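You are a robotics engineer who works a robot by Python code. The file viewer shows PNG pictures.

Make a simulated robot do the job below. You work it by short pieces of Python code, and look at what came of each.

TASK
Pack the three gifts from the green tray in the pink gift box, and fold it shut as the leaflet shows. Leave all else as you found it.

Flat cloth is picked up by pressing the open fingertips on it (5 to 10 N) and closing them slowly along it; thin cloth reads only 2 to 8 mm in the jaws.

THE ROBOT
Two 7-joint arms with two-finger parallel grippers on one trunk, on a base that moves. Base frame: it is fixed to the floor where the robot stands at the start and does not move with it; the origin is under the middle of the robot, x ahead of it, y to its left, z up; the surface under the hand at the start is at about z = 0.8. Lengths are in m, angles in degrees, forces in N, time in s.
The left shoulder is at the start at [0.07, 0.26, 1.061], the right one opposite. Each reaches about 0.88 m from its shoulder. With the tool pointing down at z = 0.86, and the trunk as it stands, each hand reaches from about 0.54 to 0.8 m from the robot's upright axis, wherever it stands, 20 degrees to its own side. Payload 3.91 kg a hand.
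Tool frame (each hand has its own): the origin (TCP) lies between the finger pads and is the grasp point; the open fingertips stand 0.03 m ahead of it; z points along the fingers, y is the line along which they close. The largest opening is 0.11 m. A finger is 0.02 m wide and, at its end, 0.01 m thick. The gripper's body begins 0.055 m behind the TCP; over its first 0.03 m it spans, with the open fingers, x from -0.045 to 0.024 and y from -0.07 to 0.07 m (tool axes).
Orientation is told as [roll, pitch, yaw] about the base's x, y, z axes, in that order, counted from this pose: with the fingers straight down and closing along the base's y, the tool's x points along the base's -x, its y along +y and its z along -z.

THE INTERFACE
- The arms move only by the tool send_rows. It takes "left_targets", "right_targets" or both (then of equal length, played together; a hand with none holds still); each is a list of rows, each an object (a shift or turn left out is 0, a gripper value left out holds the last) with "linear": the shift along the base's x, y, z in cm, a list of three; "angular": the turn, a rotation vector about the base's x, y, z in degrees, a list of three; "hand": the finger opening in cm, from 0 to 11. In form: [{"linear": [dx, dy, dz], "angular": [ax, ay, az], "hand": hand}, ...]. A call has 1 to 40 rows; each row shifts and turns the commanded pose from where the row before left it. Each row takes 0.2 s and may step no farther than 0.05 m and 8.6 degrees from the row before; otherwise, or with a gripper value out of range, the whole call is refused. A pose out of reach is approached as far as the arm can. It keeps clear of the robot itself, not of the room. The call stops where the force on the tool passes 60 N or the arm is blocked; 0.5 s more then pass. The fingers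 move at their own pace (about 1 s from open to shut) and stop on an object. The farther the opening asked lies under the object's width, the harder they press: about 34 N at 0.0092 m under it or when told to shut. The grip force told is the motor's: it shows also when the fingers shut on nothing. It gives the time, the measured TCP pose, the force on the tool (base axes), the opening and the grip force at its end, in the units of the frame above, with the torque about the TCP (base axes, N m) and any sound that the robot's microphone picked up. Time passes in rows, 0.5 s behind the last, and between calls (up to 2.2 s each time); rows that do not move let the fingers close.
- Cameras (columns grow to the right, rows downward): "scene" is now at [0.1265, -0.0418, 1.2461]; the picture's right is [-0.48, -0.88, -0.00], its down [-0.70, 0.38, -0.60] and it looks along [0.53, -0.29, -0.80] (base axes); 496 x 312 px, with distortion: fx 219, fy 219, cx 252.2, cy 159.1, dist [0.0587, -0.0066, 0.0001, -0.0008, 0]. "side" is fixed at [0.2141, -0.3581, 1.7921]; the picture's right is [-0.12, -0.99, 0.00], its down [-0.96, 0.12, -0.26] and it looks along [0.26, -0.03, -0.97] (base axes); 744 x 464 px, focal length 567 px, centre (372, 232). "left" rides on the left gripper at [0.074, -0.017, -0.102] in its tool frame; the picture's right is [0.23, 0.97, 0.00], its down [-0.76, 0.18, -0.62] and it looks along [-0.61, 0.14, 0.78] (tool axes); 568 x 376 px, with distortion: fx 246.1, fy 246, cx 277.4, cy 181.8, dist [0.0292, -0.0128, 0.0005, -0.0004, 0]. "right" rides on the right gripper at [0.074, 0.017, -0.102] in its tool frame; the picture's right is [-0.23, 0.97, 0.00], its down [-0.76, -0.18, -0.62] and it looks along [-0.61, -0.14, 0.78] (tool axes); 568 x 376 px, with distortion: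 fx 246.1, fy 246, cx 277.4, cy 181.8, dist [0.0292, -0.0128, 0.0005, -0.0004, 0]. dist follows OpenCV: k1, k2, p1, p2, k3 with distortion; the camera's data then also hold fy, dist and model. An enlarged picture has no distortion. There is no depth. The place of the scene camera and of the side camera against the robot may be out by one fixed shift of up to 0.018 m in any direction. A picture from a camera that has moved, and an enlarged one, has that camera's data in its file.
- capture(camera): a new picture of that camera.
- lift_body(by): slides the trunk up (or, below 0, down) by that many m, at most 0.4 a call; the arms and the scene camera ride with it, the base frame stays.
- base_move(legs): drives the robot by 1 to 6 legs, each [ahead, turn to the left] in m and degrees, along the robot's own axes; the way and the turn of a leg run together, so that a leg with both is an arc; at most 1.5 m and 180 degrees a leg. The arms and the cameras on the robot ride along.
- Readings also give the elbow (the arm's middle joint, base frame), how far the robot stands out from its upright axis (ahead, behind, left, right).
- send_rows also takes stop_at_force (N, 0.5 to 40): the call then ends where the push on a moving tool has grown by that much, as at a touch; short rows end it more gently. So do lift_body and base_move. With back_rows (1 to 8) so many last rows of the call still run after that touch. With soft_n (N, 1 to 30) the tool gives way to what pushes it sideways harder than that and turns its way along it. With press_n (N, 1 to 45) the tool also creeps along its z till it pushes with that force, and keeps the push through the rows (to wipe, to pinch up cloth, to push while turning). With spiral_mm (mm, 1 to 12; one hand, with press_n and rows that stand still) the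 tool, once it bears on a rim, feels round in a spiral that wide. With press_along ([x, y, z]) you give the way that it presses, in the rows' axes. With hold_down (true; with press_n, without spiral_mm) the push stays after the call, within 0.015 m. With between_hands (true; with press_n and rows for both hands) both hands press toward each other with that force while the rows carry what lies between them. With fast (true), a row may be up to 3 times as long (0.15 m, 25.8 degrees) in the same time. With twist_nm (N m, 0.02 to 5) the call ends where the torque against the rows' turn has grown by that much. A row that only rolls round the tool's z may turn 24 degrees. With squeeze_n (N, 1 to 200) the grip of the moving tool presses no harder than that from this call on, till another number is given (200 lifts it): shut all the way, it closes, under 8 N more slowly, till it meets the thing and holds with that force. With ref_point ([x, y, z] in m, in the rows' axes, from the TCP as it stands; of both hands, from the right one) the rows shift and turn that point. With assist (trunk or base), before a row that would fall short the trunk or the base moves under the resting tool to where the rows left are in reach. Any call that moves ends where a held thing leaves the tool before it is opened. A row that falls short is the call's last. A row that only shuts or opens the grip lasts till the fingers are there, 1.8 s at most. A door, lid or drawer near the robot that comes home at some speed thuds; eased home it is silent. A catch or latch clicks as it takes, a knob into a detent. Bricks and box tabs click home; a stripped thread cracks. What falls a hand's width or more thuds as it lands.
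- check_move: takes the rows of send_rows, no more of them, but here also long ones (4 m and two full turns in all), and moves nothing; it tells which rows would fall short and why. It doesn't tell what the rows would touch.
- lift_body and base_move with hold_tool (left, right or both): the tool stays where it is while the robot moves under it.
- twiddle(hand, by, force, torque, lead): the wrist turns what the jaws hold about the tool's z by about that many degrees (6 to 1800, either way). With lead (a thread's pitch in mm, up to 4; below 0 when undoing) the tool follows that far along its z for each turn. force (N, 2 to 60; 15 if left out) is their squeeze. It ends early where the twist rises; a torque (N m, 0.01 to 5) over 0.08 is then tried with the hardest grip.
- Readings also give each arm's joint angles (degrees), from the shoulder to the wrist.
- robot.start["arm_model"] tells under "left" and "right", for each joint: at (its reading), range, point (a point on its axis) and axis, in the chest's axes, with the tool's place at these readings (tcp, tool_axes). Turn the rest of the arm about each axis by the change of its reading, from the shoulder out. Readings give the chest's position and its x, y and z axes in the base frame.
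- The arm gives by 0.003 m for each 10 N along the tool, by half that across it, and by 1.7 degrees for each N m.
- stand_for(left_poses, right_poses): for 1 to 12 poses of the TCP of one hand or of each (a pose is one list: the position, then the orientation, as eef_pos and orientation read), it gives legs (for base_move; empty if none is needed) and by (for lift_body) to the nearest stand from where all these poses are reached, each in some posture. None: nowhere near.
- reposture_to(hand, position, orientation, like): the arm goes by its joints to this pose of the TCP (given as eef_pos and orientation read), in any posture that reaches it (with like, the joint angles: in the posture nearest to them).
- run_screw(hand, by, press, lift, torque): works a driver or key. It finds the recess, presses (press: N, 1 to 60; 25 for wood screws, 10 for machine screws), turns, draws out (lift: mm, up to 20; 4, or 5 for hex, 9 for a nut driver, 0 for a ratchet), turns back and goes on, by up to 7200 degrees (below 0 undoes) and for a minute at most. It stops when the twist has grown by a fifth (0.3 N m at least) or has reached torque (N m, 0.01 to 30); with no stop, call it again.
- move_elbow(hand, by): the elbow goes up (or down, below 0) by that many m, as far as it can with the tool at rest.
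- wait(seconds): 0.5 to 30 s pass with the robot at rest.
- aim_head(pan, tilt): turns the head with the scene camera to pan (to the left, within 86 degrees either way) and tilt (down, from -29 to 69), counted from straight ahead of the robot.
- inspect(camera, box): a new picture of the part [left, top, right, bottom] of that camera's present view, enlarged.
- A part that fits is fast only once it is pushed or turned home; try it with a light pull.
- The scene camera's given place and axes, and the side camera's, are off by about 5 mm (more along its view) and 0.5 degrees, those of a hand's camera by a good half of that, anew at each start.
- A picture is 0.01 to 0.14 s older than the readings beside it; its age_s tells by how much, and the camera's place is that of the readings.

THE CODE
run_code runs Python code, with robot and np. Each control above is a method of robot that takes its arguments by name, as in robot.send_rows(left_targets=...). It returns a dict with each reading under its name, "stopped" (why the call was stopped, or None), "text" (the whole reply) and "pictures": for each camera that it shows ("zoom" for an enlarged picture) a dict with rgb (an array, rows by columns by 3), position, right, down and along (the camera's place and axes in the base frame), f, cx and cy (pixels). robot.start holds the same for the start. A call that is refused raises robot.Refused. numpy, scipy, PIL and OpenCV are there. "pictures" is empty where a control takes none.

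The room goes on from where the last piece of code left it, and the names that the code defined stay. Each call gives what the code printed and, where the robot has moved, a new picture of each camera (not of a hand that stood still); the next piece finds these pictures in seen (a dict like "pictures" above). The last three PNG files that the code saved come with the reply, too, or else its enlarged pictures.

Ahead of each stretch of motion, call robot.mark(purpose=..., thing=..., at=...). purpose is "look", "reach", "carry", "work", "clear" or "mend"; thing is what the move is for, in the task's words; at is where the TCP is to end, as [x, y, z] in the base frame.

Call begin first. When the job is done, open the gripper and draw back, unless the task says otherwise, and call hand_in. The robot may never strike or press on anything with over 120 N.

Request:
begin()

```text
The code runs in /workdir/runs/start0.
t: 0.0
left_eef_pos: [0.6001, 0.0512, 1.0092]
left_orientation: [0.0, 0.0, 0.0]
left_wrist_force: [0.3, -0.4, 0.0]
left_moment: [0.02, 0.01, 0.01]
left_gripper_width: 0.1099
left_finger_force: 0.1
left_joint angles: [122.7, -6.9, -119.6, 55.0, -83.6, 45.2, 145.6]
left_elbow: [0.3929, 0.1892, 1.2494]
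right_eef_pos: [0.4428, -0.4416, 1.0206]
right_orientation: [0.0, 0.0, -0.1]
right_wrist_force: [-1.1, 0.6, 0.6]
right_moment: [-0.02, 0.01, 0.01]
right_gripper_width: 0.11
right_finger_force: 0.0
right_joint angles: [-20.3, 139.4, 21.1, 108.7, -64.8, 39.8, 136.4]
right_elbow: [0.1961, -0.4994, 1.3265]
trunk travel left (down, up): [-0.571, 0.369]
robot x, y, heading: [0.0013, -0.0005, 0.1]
stands out: [0.654, 0.284, 0.323, 0.581]
chest position: [-0.0004, -0.0003, 1.0606]
chest axes: [[1.0, 0.0, -0.0002], [0.0, 1.0, 0.0002], [0.0002, -0.0002, 1.0]]
head pan, tilt: [-28.6, 53.2]
at 0 s; pictures: scene, right, left, side
```

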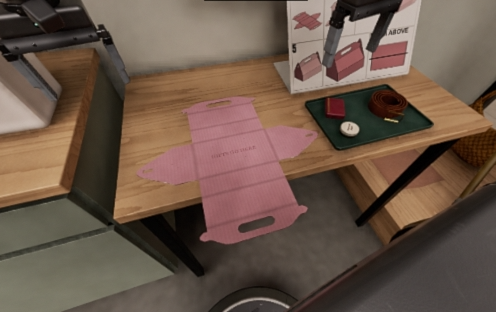

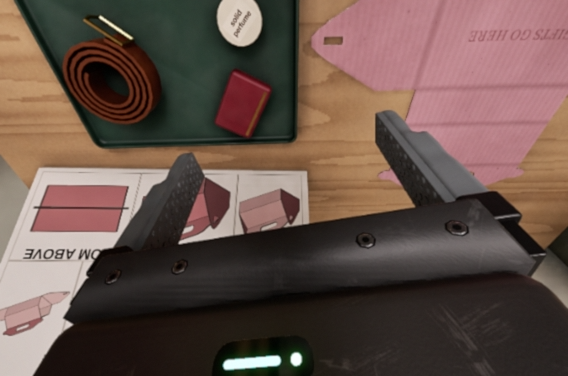

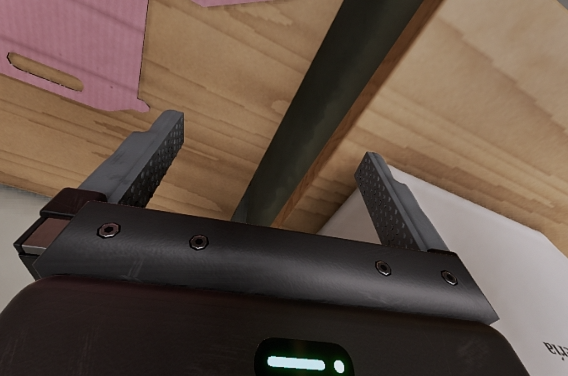

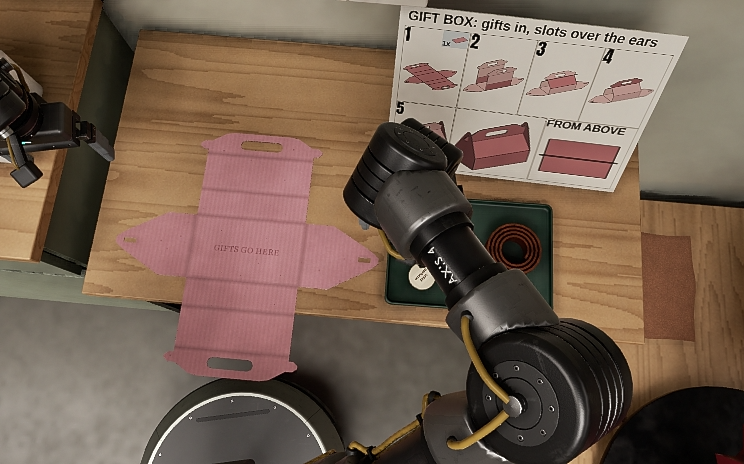

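```python
from PIL import Image
def save(p,name,s=1):
    im=Image.fromarray(np.asarray(p['rgb']).astype(np.uint8))
    if s!=1: im=im.resize((int(im.width*s),int(im.height*s)),Image.LANCZOS)
    im.save(name)
r=robot.inspect(camera='side',box=[385,0,700,200]); z1=r['pictures']['zoom']; save(z1,'a.png'); print(r['text'])
r=robot.inspect(camera='side',box=[100,115,400,395]); z2=r['pictures']['zoom']; save(z2,'b.png')
r=robot.inspect(camera='scene',box=[275,0,435,100]); z3=r['pictures']['zoom']; save(z3,'c.png')
print({k:v for k,v in z2.items() if k!='rgb'}, z2['rgb'].shape)
print(robot.start.keys())
print(robot.start['arm_model'])
```

```text
2.32 times; it has an f, cx and cy of its own
{'position': array([ 0.2141, -0.3581,  1.7921]), 'right': array([-0.1231, -0.9924,  0.    ]), 'down': array([-0.9582,  0.1189, -0.2603]), 'along': array([ 0.2583, -0.032 , -0.9655]), 'f': 939.8, 'cx': 574.2, 'cy': 193.9, 'age_s': 0.104} (464, 744, 3)
dict_keys(['stopped', 'text', 't', 'left_eef_pos', 'left_orientation', 'left_wrist_force', 'left_moment', 'left_gripper_width', 'left_finger_force', 'left_joint angles', 'left_elbow', 'right_eef_pos', 'right_orientation', 'right_wrist_force', 'right_moment', 'right_gripper_width', 'right_finger_force', 'right_joint angles', 'right_elbow', 'trunk travel left (down, up)', 'robot x, y, heading', 'stands out', 'chest position', 'chest axes', 'head pan, tilt', 'pictures', 'arm_model'])
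{'left': {'at': [122.73, -6.89, -119.56, 54.96, -83.65, 45.24, 145.61], 'range': [[-66.0, 170.0], [-23.0, 147.0], [-147.0, 147.0], [2.0, 144.0], [-84.0, 84.0], [-115.0, 115.0], [-172.0, 172.0]], 'point': [[0.0698, 0.188, 0.0], [0.0698, 0.2604, 0.0], [0.1646, 0.2468, 0.061], [0.3914, 0.1883, 0.1886], [0.5547, 0.0205, 0.1926], [0.6001, 0.0516, 0.138], [0.6001, 0.0516, 0.083]], 'axis': [[0.0, -1.0, 0.0002], [-0.5408, 0.0002, 0.8412], [-0.8351, 0.1198, -0.5369], [0.5201, 0.4897, -0.6998], [-0.5809, -0.3978, -0.7102], [-0.5647, 0.8253, -0.0003], [-0.0002, 0.0002, 1.0]], 'slides': [False, False, False, False, False, False, False], 'tcp': [0.6002, 0.0516, -0.052], 'tool_axes': [[-1.0, 0.0001, -0.0002], [0.0001, 1.0, -0.0002], [0.0002, -0.0002, -1.0]]}, 'right': {'at': [-20.31, 139.36, 21.1, 108.71, -64.81, 39.8, 136.45], 'range': [[-66.0, 170.0], [-23.0, 147.0], [-147.0, 147.0], [2.0, 144.0], [-84.0, 84.0], [-115.0, 115.0], [-172.0, 172.0]], 'point': [[0.0698, -0.1876, 0.0001], [0.0698, -0.2599, 0.0001], [0.0997, -0.3339, 0.0809], [0.1991, -0.4979, 0.2663], [0.407, -0.4057, 0.2103], [0.443, -0.44, 0.1508], [0.443, -0.44, 0.0958]], 'axis': [[0.0, -1.0, 0.0002], [-0.9379, 0.0001, 0.347], [0.2633, -0.6511, 0.7118], [-0.1268, 0.7081, 0.6946], [0.5562, -0.5291, 0.6409], [0.6892, 0.7246, 0.0], [0.0007, -0.0007, -1.0]], 'slides': [False, False, False, False, False, False, False], 'tcp': [0.4431, -0.4401, -0.0392], 'tool_axes': [[-1.0, 0.0002, -0.0007], [0.0002, 1.0, -0.0007], [0.0007, -0.0007, -1.0]]}}
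at 0 s; pictures: a.png, b.png, c.png
```

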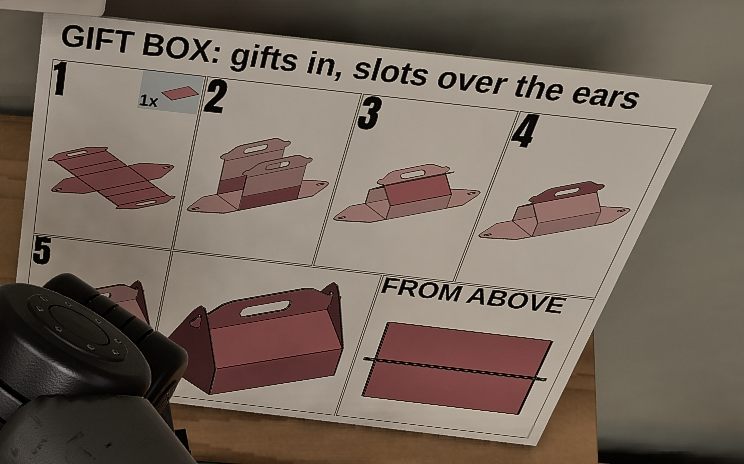

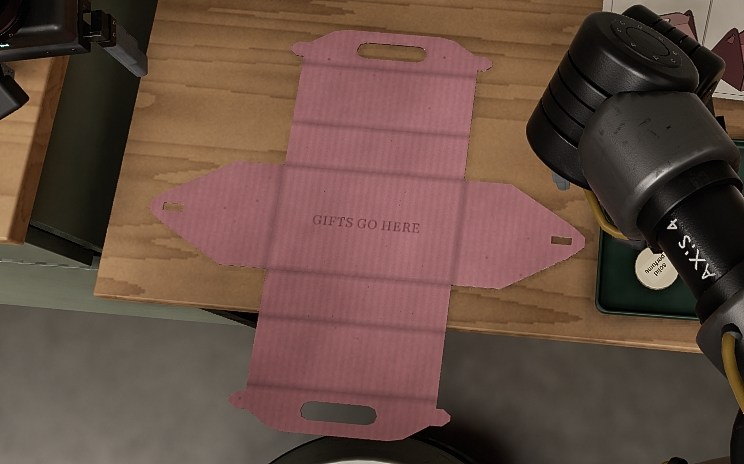

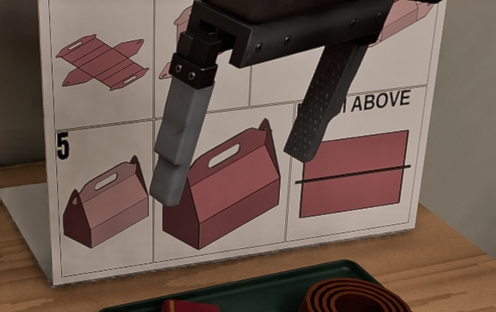

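```python
def zoom(cam,box,name=None,s=1):
    r=robot.inspect(camera=cam,box=box); z=r['pictures']['zoom']
    if name: save(z,name,s)
    return z
zoom('side',[398,25,525,105],'a.png',1.6)
zoom('side',[520,45,665,125],'b.png',1.6)
zoom('scene',[285,32,375,92],'c.png',2)
```

```text
at 0 s; pictures: a.png, b.png, c.png
```

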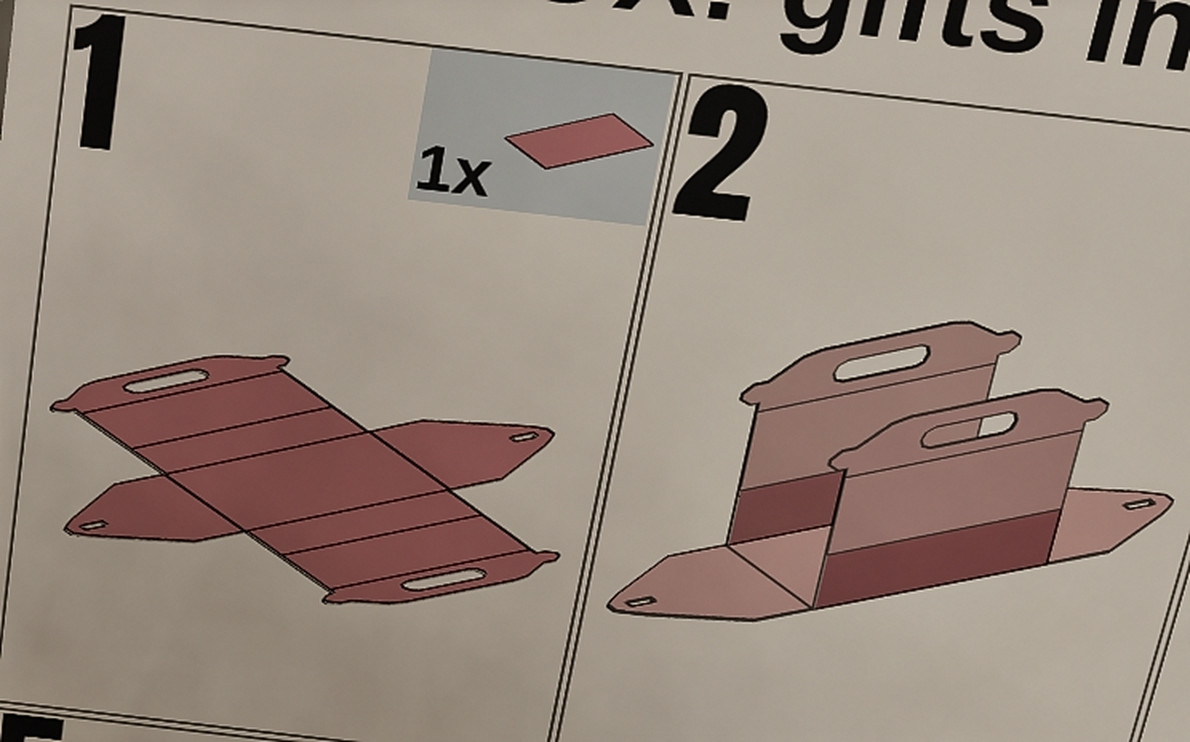

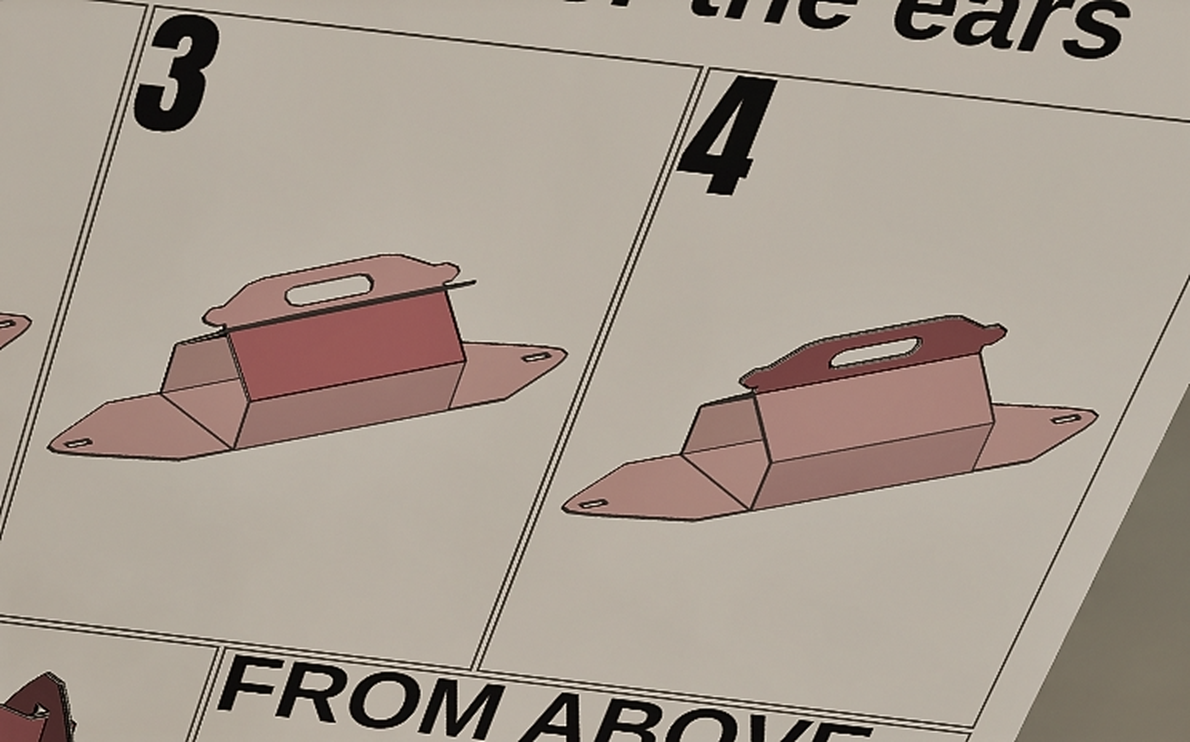

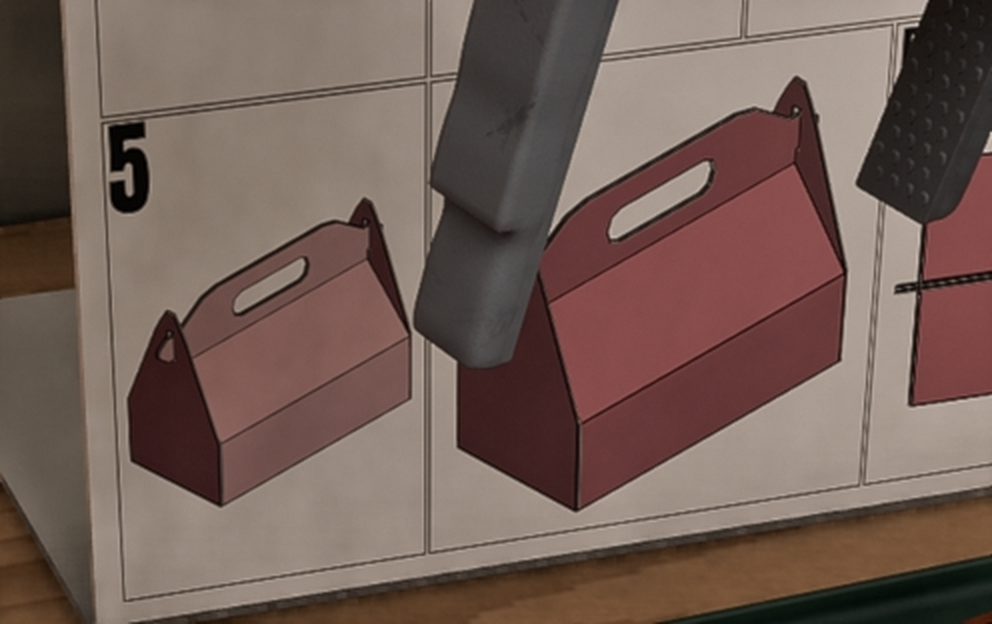

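```python
import cv2
def ray(p,u,v):
    f=p['f']; fy=p.get('fy',f)
    if p.get('dist') is not None:
        K=np.array([[f,0,p['cx']],[0,fy,p['cy']],[0,0,1.]])
        x,y=cv2.undistortPoints(np.array([[[u,v]]],float),K,np.array(p['dist'],float))[0,0]
    else:
        x=(u-p['cx'])/f; y=(v-p['cy'])/fy
    d=np.array(p['along'])+x*np.array(p['right'])+y*np.array(p['down'])
    return np.array(p['position'],float),d/np.linalg.norm(d)
def onz(p,u,v,z):
    o,d=ray(p,u,v); return o+d*(z-o[2])/d[2]
def proj(p,P):
    P=np.atleast_2d(np.array(P,float))-np.array(p['position'])
    X=np.c_[P@np.array(p['right']),P@np.array(p['down']),P@np.array(p['along'])]
    f=p['f']; fy=p.get('fy',f)
    K=np.array([[f,0,p['cx']],[0,fy,p['cy']],[0,0,1.]])
    D=np.array(p['dist'],float) if p.get('dist') is not None else np.zeros(5)
    return cv2.projectPoints(X,np.zeros(3),np.zeros(3),K,D)[0][:,0]
def tri(*obs):
    A=np.zeros((3,3));b=np.zeros(3);R=[]
    for p,u,v in obs:
        o,d=ray(p,u,v);M=np.eye(3)-np.outer(d,d);A+=M;b+=M@o;R.append((o,M))
    P=np.linalg.solve(A,b)
    return P,[float(np.linalg.norm(M@(P-o))) for o,M in R]
def ortho(p,z,x0,x1,y0,y1,res=0.0005):
    # picture with +x up, +y left
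    xs=np.arange(x1,x0,-res); ys=np.arange(y1,y0,-res)
    Y,X=np.meshgrid(ys,xs)
    P=np.c_[X.ravel(),Y.ravel(),np.full(X.size,z)]-np.array(p['position'])
    a=P@np.array(p['along']); x=P@np.array(p['right'])/a; y=P@np.array(p['down'])/a
    if p.get('dist') is not None:
        k1,k2,p1,p2,k3=p['dist']; r2=x*x+y*y; g=1+k1*r2+k2*r2**2+k3*r2**3
        x,y=x*g+2*p1*x*y+p2*(r2+2*x*x),y*g+p1*(r2+2*y*y)+2*p2*x*y
    u=(p['f']*x+p['cx']).reshape(X.shape).astype(np.float32); v=(p.get('fy',p['f'])*y+p['cy']).reshape(X.shape).astype(np.float32)
    return cv2.remap(np.asarray(p['rgb']).astype(np.uint8),u,v,cv2.INTER_CUBIC)
np.set_printoptions(precision=4,suppress=True,linewidth=160)
S0=robot.start['pictures']
for k in S0: print(k,{a:b for a,b in S0[k].items() if a!='rgb'})
sA=zoom('side',[180,120,340,220],'a.png',1.5)
sB=zoom('side',[150,285,320,390],'b.png',1.5)
sC=zoom('scene',[125,85,335,250],'c.png',2.2)
```

```text
scene {'position': array([ 0.1265, -0.0418,  1.2461]), 'right': array([-0.4781, -0.8783, -0.0001]), 'down': array([-0.7032,  0.3829, -0.599 ]), 'along': array([ 0.5262, -0.2863, -0.8007]), 'f': 219.0, 'cx': 252.2, 'cy': 159.1, 'fy': 219.0, 'dist': array([ 0.0587, -0.0066,  0.0001, -0.0008,  0.    ]), 'model': 'radial', 'age_s': 0.024}
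right {'position': array([ 0.3698, -0.4229,  1.1248]), 'right': array([ 0.227 ,  0.9739, -0.0013]), 'down': array([ 0.7616, -0.1768,  0.6234]), 'along': array([ 0.6069, -0.1426, -0.7819]), 'f': 246.1, 'cx': 277.4, 'cy': 181.8, 'fy': 246.0, 'dist': array([ 0.0292, -0.0128,  0.0005, -0.0004,  0.    ]), 'model': 'radial', 'age_s': 0.03}
left {'position': array([0.5275, 0.0351, 1.1112]), 'right': array([-0.2273,  0.9738,  0.0011]), 'down': array([0.7618, 0.1771, 0.6232]), 'along': array([ 0.6066,  0.1426, -0.7821]), 'f': 246.1, 'cx': 277.4, 'cy': 181.8, 'fy': 246.0, 'dist': array([ 0.0292, -0.0128,  0.0005, -0.0004,  0.    ]), 'model': 'radial', 'age_s': 0.041}
side {'position': array([ 0.2141, -0.3581,  1.7921]), 'right': array([-0.1231, -0.9924,  0.    ]), 'down': array([-0.9582,  0.1189, -0.2603]), 'along': array([ 0.2583, -0.032 , -0.9655]), 'f': 567.1, 'cx': 372.0, 'cy': 232.0, 'age_s': 0.104}
at 0 s; pictures: a.png, b.png, c.png
```

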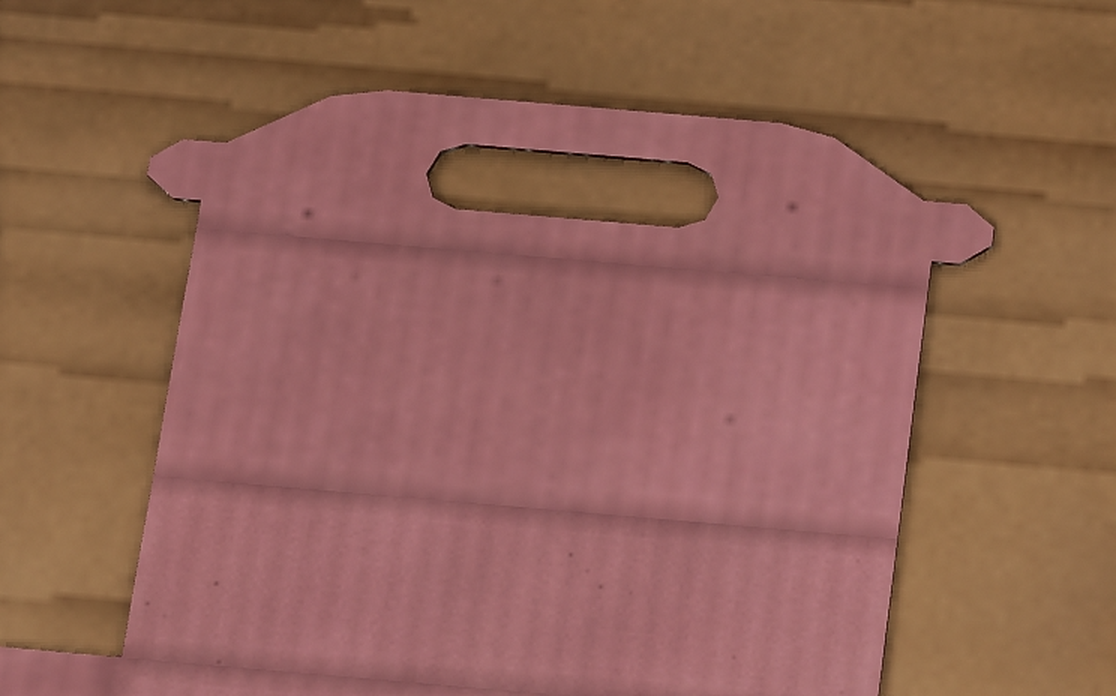

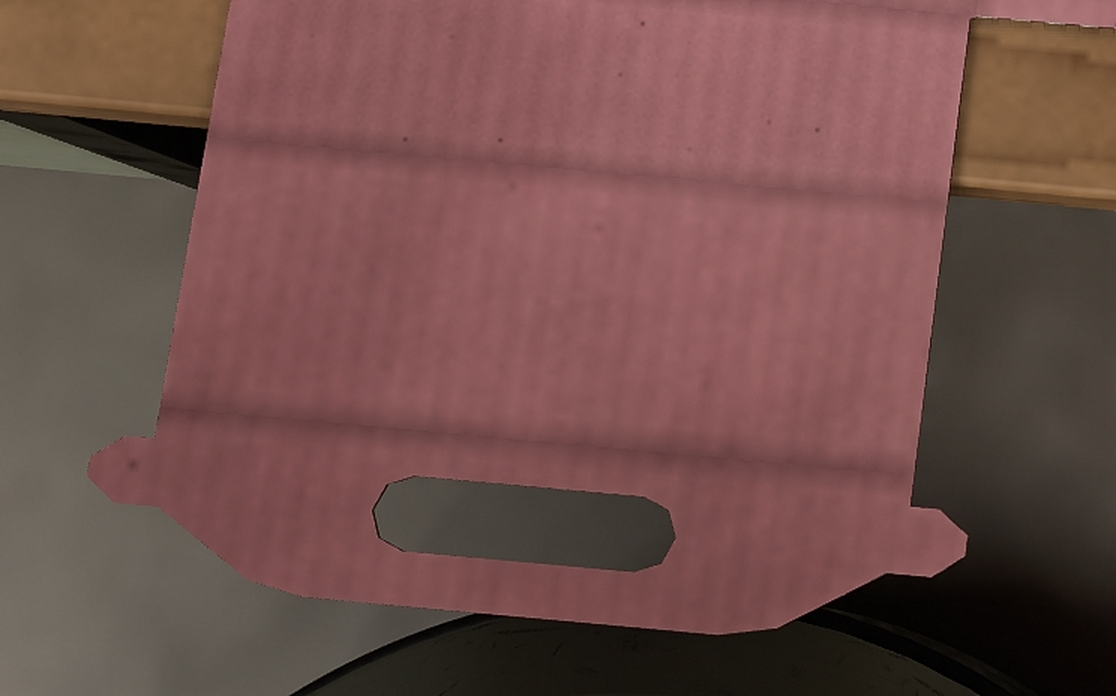

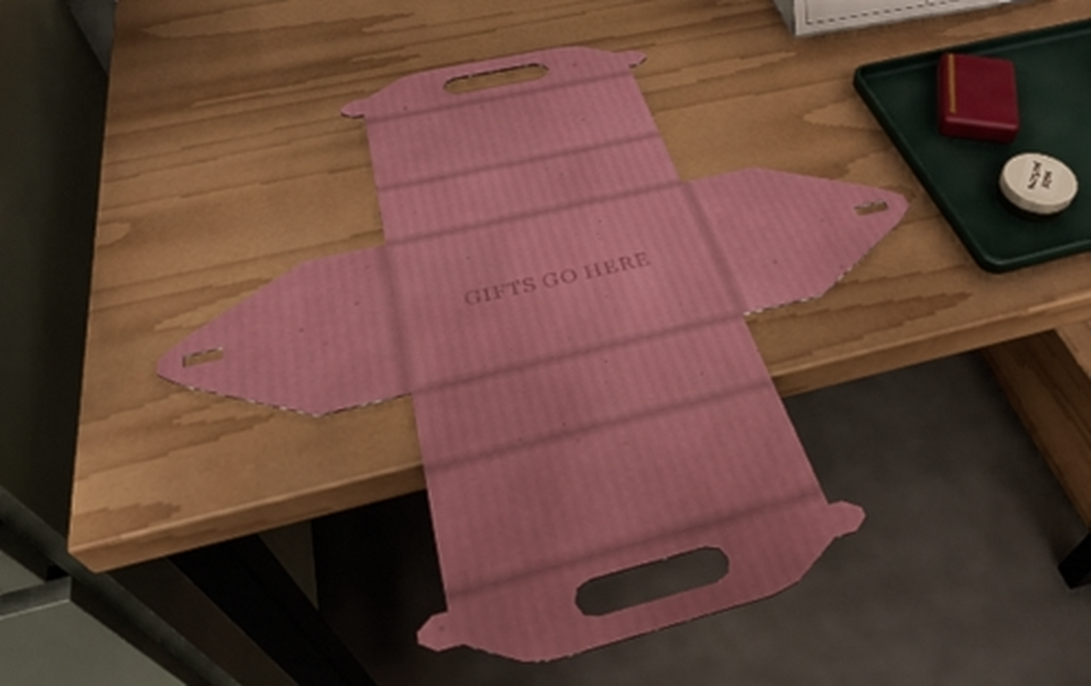

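```python
sD=zoom('side',[105,195,235,285],'a.png',1.5)
sE=zoom('side',[275,210,405,300],'b.png',1.5)
rA=zoom('right',[290,0,568,200],'c.png',2)
```

```text
at 0 s; pictures: a.png, b.png, c.png
```

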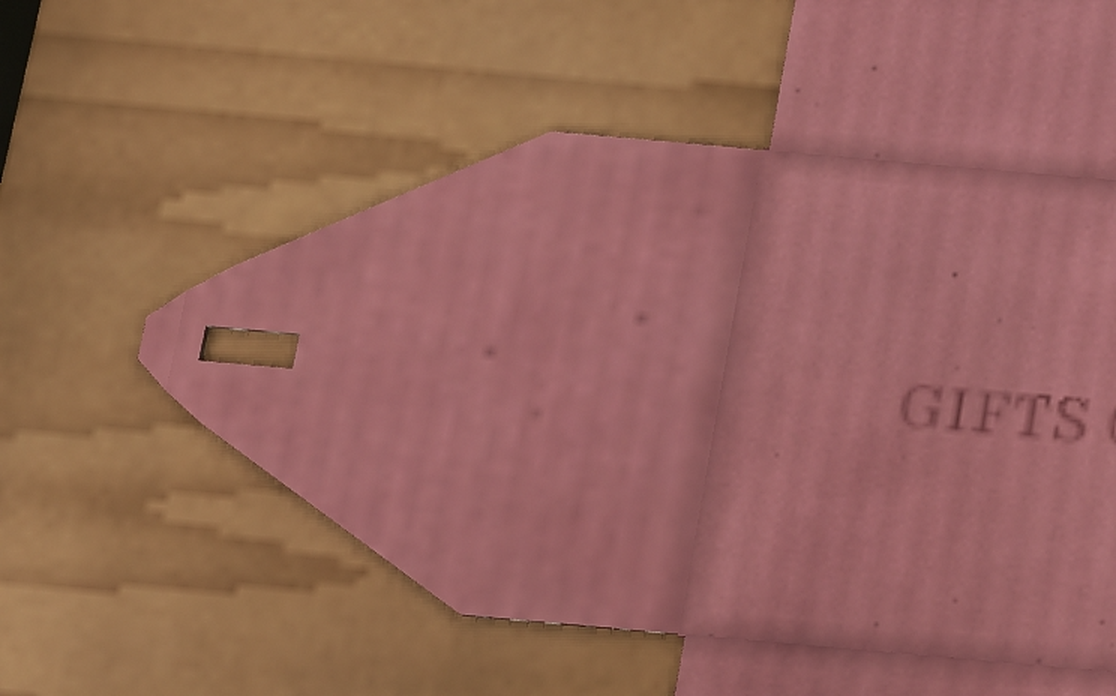

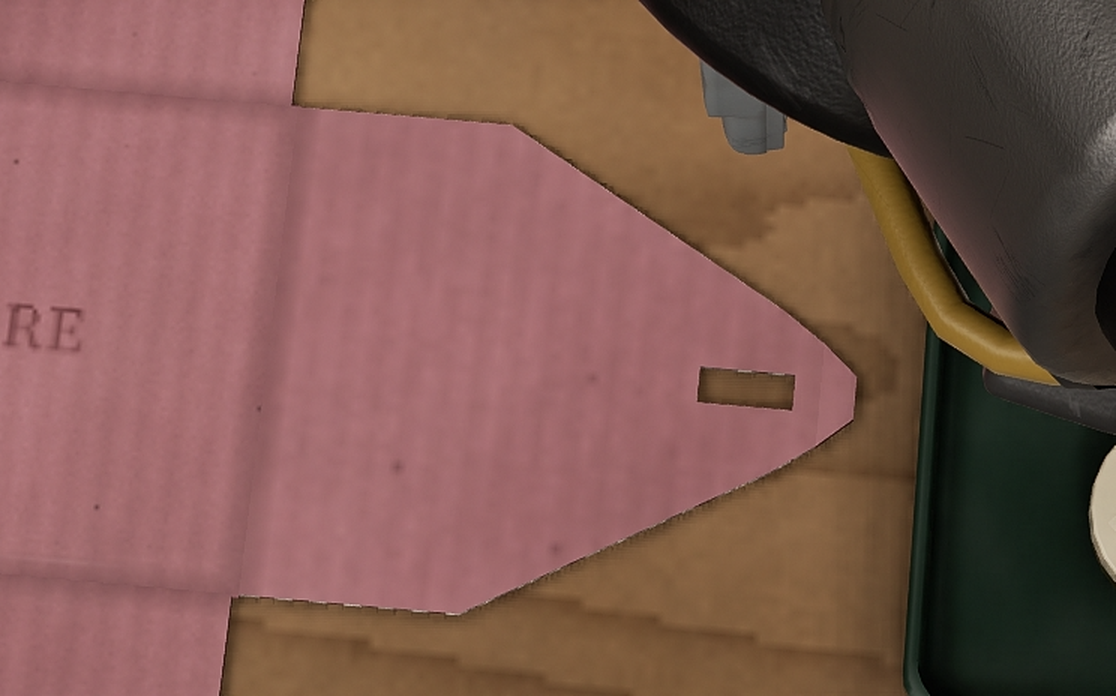

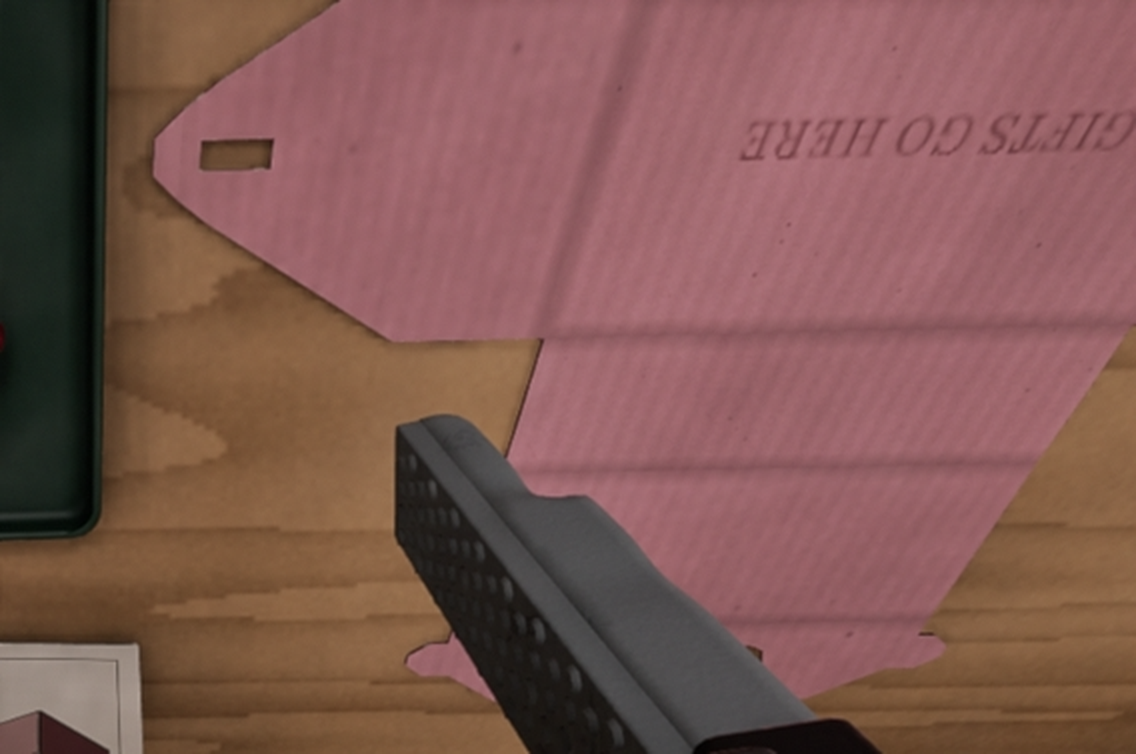

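```python
rB=zoom('right',[30,0,310,170],'a.png',2)
lA=zoom('left',[0,0,280,170],'b.png',2)
sF=zoom('scene',[298,75,442,160],'c.png',2.2)
```

```text
at 0 s; pictures: a.png, b.png, c.png
```

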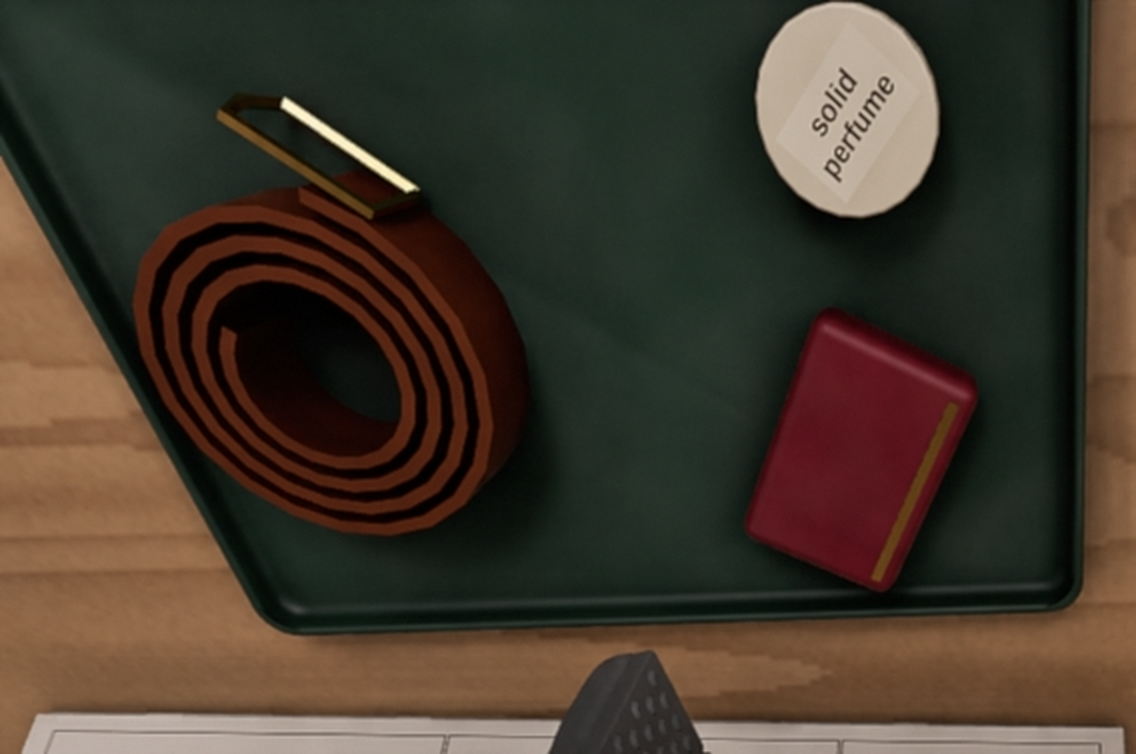

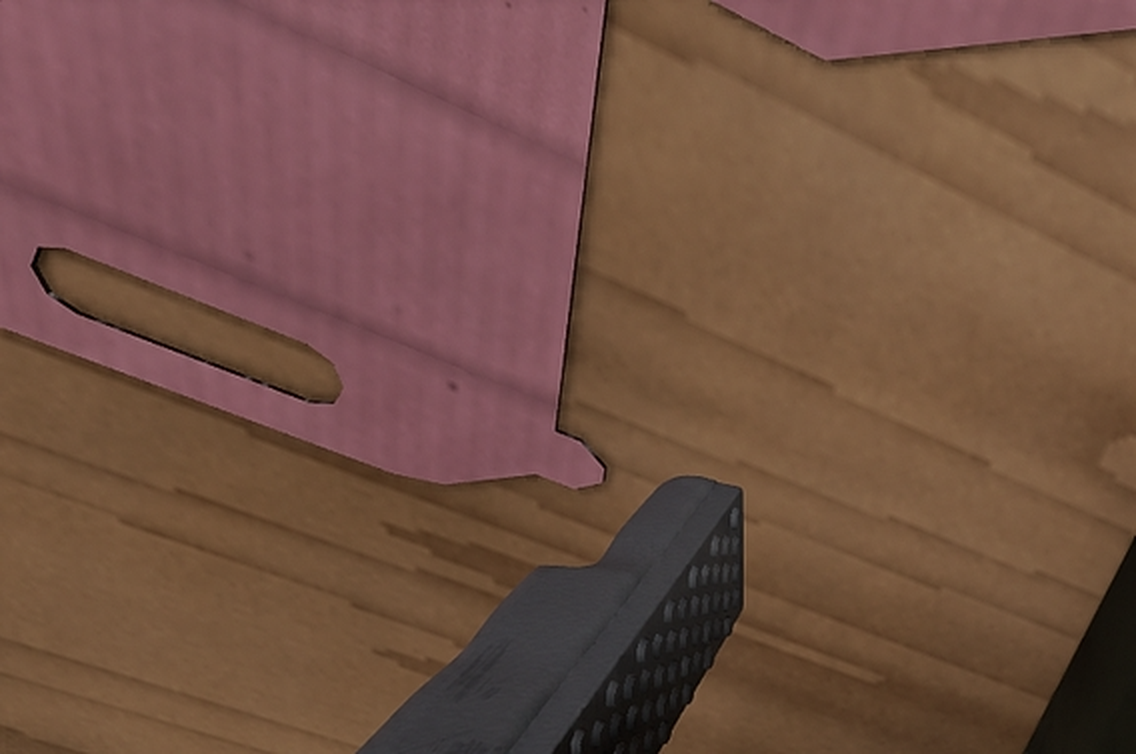

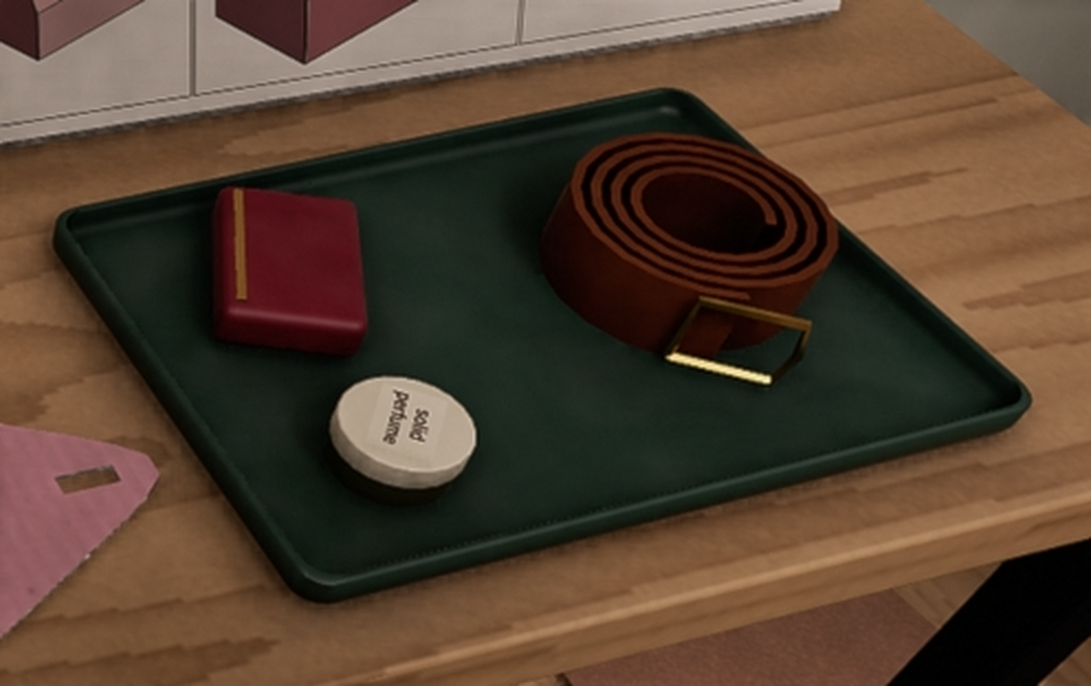

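```python
from scipy.optimize import least_squares
from scipy.spatial.transform import Rotation as Rot
def U(u,v,s): return ((u+0.5)/s-0.5,(v+0.5)/s-0.5)
obs=[]
def add(cam,p,s,d):
    for k,(u,v) in d.items(): obs.append((cam,p,k)+U(u,v,s))
add('side',sA,1.5,dict(eFL=(201,200),eFR=(932,261),tFL=(229,142),tFR=(925,200),pFL=(148,167),pFR=(994,237),hFL=(386,90),hFR=(783,123),bFL=(123,657),wFL=(154,476),wFR=(897,540),rFL=(196,228),rFR=(928,290),oFa=(470,144),oFb=(685,162),oFc=(457,209),oFd=(680,228),oFL=(428,177),oFR=(718,196)))
add('side',sB,1.5,dict(eNL=(156,437),eNR=(911,506),pNL=(87,470),pNR=(968,545),tNL=(160,506),tNR=(886,574),hNL=(302,597),hNR=(720,635),bNR=(970,17),wNL=(207,135),wNR=(948,203),rNL=(161,409),rNR=(915,476)))
add('side',sD,1.5,dict(bFL=(771,150),bNL=(685,635),sFL=(553,131),sNL=(461,615),gFL=(147,317),gNL=(138,358),LoF=(206,326),LiF=(300,334),LiN=(293,369),LoN=(199,360)))
add('side',sE,1.5,dict(bFR=(293,105),bNR=(232,597),sFR=(513,124),sNR=(460,614),gFR=(857,377),gNR=(853,420),RiF=(701,367),RoF=(795,375),RoN=(792,410),RiN=(697,401)))
add('scene',sC,2.2,dict(bFL=(385,243),bFR=(680,181),bNL=(412,392),bNR=(745,314),sFL=(301,262),sNL=(322,414),sFR=(757,167),sNR=(821,296),eNL=(447,611),eNR=(828,505),eFL=(365,117),eFR=(631,67)))
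add('right',rA,2,dict(bFR=(542,339),sFR=(390,341),gNR=(154,139),gFR=(154,176),RoN=(202,141),RiN=(274,139),RiF=(270,168),RoF=(200,170),bFL=(1131,324),eFL=(919,633),eFR=(449,641)))
add('left',lA,2,dict(eFL=(557,430),sFL=(829,60),tFL=(537,474),pFL=(604,475),hFL=(400,475)))
names=sorted({o[2] for o in obs}); cams=['side','scene','right','left']
def corr(p,c):
    q=dict(p); R=Rot.from_rotvec(c[3:]).as_matrix()
    q['position']=np.array(p['position'])+c[:3]
    for k in('right','down','along'): q[k]=R@np.array(p[k])
    return q
x0=[0.8]+[0]*24
for n in names:
    o=[o for o in obs if o[2]==n][0]; x0+=list(onz(o[1],o[3],o[4],0.8)[:2])
def res(x):
    z=x[0]; C={c:x[1+6*i:7+6*i] for i,c in enumerate(cams)}; P=x[25:].reshape(-1,2); r=[]
    for cam,p,k,u,v in obs:
        q=corr(p,C[cam]); r+=list((proj(q,[*P[names.index(k)],z])[0]-[u,v])/0.8)
    for c in cams:
        s=(0.009,0.5) if c in('side','scene') else (0.002,0.25)
        r+=list(C[c][:3]/s[0])+list(np.degrees(C[c][3:])/s[1])
    return np.array(r)
sol=least_squares(res,x0,x_scale=0.01); x=sol.x
print('z',x[0],'rms',np.sqrt(np.mean(sol.fun**2)))
CC={c:x[1+6*i:7+6*i] for i,c in enumerate(cams)}
for c in cams: print(c,CC[c][:3],np.degrees(CC[c][3:]))
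PT={n:x[25:].reshape(-1,2)[i] for i,n in enumerate(names)}
c0=np.mean([PT[k] for k in('bFL','bFR','bNL','bNR')],0)
ey=(PT['gFL']+PT['gNL']-PT['gFR']-PT['gNR']); ey/=np.linalg.norm(ey); ex=np.array([ey[1],-ey[0]])
print('centre',c0,'yaw',np.degrees(np.arctan2(ex[1],ex[0])))
for n in names: print(n,PT[n],np.round(1000*np.array([(PT[n]-c0)@ex,(PT[n]-c0)@ey]),1))
cov=np.linalg.inv(sol.jac.T@sol.jac); print(np.sqrt(np.diag(cov))[[0,25,26]])
```

```text
z 0.7998185419889297 rms 0.46786042615651163
side [ 0.0064 -0.0031 -0.006 ] [-0.0468  0.1418  0.1978]
scene [ 0.0098  0.0005 -0.0069] [-0.1439 -0.5206  0.4856]
right [-0.0012 -0.0006  0.0004] [-0.1261  0.1985 -0.2385]
left [0.0004 0.0007 0.0002] [ 0.0143 -0.0192  0.137 ]
centre [ 0.4755 -0.168 ] yaw -11.95019397553964
LiF [0.5209 0.0269] [  4.1 200. ]
LiN [0.5127 0.0286] [ -4.3 200. ]
LoF [0.5255 0.0485] [  4.1 222.1]
LoN [0.5175 0.0502] [ -4.1 222.1]
RiF [ 0.4382 -0.3642] [   4.1 -199.7]
RiN [ 0.4304 -0.3624] [  -3.9 -199.6]
RoF [ 0.4337 -0.3854] [   4.2 -221.4]
RoN [ 0.4257 -0.3838] [  -4.  -221.5]
bFL [ 0.5526 -0.0834] [57.9 98.8]
bFR [ 0.512  -0.2768] [ 58.2 -98.9]
bNL [ 0.4393 -0.0593] [-57.9  98.9]
bNR [ 0.398  -0.2526] [-58.3 -98.8]
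eFL [ 0.6784 -0.1094] [186.4  99.4]
eFR [ 0.6376 -0.303 ] [186.5 -98.5]
eNL [ 0.3138 -0.0331] [-186.1   98.5]
eNR [ 0.2729 -0.2263] [-186.1  -99. ]
gFL [0.5293 0.0621] [  5.  236.2]
gFR [ 0.4317 -0.3996] [   5.1 -235.6]
gNL [0.5196 0.0642] [ -4.9 236.3]
gNR [ 0.4218 -0.3976] [  -5.  -235.7]
hFL [ 0.705  -0.1605] [223.   54.9]
hFR [ 0.6824 -0.2668] [222.9 -53.8]
hNL [ 0.2689 -0.0692] [-222.6   53.9]
hNR [ 0.2466 -0.1751] [-222.4  -54.4]
oFL [ 0.6781 -0.1704] [198.7  39.6]
oFR [ 0.6633 -0.2476] [200.2 -39. ]
oFa [ 0.6864 -0.1823] [209.3  29.7]
oFb [ 0.6742 -0.2395] [209.2 -28.8]
oFc [ 0.6679 -0.1776] [190.2  30.4]
oFd [ 0.6552 -0.2367] [190.1 -30. ]
pFL [ 0.69  -0.096] [194.9 114.9]
pFR [ 0.6426 -0.3202] [ 195.  -114.3]
pNL [ 0.3075 -0.0153] [-195.9  114.7]
pNR [ 0.2614 -0.2401] [-194.5 -114.9]
rFL [ 0.6707 -0.1077] [178.5  99.4]
rFR [ 0.6295 -0.3012] [178.3 -98.4]
rNL [ 0.3208 -0.0347] [-178.9   98.3]
rNR [ 0.2804 -0.228 ] [-178.5  -99.1]
sFL [ 0.5634 -0.0326] [ 57.9 150.7]
sFR [ 0.501  -0.3275] [  58.  -150.7]
sNL [ 0.45   -0.0089] [-57.9 150.4]
sNR [ 0.3879 -0.3035] [ -57.6 -150.7]
tFL [ 0.6947 -0.1176] [204.1  94.7]
tFR [ 0.6555 -0.3028] [204.  -94.6]
tNL [ 0.2961 -0.0337] [-203.3   94.2]
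tNR [ 0.2567 -0.2186] [-203.6  -94.8]
wFL [ 0.6016 -0.0935] [107.9  99. ]
wFR [ 0.5604 -0.2866] [107.7 -98.4]
wNL [ 0.3909 -0.049 ] [-107.4   98.9]
wNR [ 0.3495 -0.2424] [-107.8  -98.9]
[0.0028 0.0019 0.0022]
at 0 s; pictures: none, as the robot has not moved
```

```python
def Cc(p,cam): return corr(p,CC[cam])
def T(*o):
    return tri(*[(Cc(p,c),)+U(u,v,s) for c,p,s,u,v in o])
EX=np.array([*ex,0]);EY=np.array([*ey,0]);EZ=np.array([0,0,1.]);C0=np.array([*c0,0.7985])
def loc(P): d=np.array(P)-C0; return np.round(1000*np.array([d@EX,d@EY,d[2]]),1)
pairs=dict(stripeFar=((877,581),(238,190)),stripeNear=((953,404),(242,298)),perf=((848,109),(404,424)),beltInnerEnd=((228,330),(770,223)),beltOuterEnd=((301,194),(748,297)),buckleTopOut=((219,114),(811,323)),buckleTopIn=((371,214),(701,299)),buckleBotIn=((416,191),(668,357)),buckleBotOut=((284,100),(771,381)))
for k,(a,b) in pairs.items():
    P,e=T(('right',rB,2,*a),('scene',sF,2.2,*b)); print(k,P,loc(P),np.round(e,4))
sG=zoom('side',[0,0,260,330],'a.png',1.5)
sH=zoom('scene',[0,0,200,250],'b.png',2.2)
sI=zoom('side',[450,195,580,290],'c.png',1.5)
```

```text
stripeFar [ 0.5153 -0.5029  0.8197] [ 108.3 -319.4   21.2] [0. 0.]
stripeNear [ 0.4644 -0.4624  0.8207] [  50.1 -290.3   22.2] [0.0004 0.0004]
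perf [ 0.3873 -0.4686  0.8212] [ -24.1 -312.3   22.7] [0.001 0.001]
beltInnerEnd [ 0.3959 -0.6489  0.8326] [  21.7 -487.    34.1] [0.0013 0.0013]
beltOuterEnd [ 0.3715 -0.6085  0.8324] [ -10.6 -452.5   33.9] [0.0008 0.0008]
buckleTopOut [ 0.3518 -0.6169  0.8323] [ -28.1 -464.8   33.8] [0.0008 0.0008]
buckleTopIn [ 0.3795 -0.5949  0.8309] [  -5.5 -437.5   32.4] [0.0006 0.0006]
buckleBotIn [ 0.3783 -0.5945  0.8046] [  -6.7 -437.4    6.1] [0.0006 0.0006]
buckleBotOut [ 0.3513 -0.6157  0.8058] [ -28.7 -463.7    7.3] [0.0005 0.0005]
at 0 s; pictures: a.png, b.png, c.png
```

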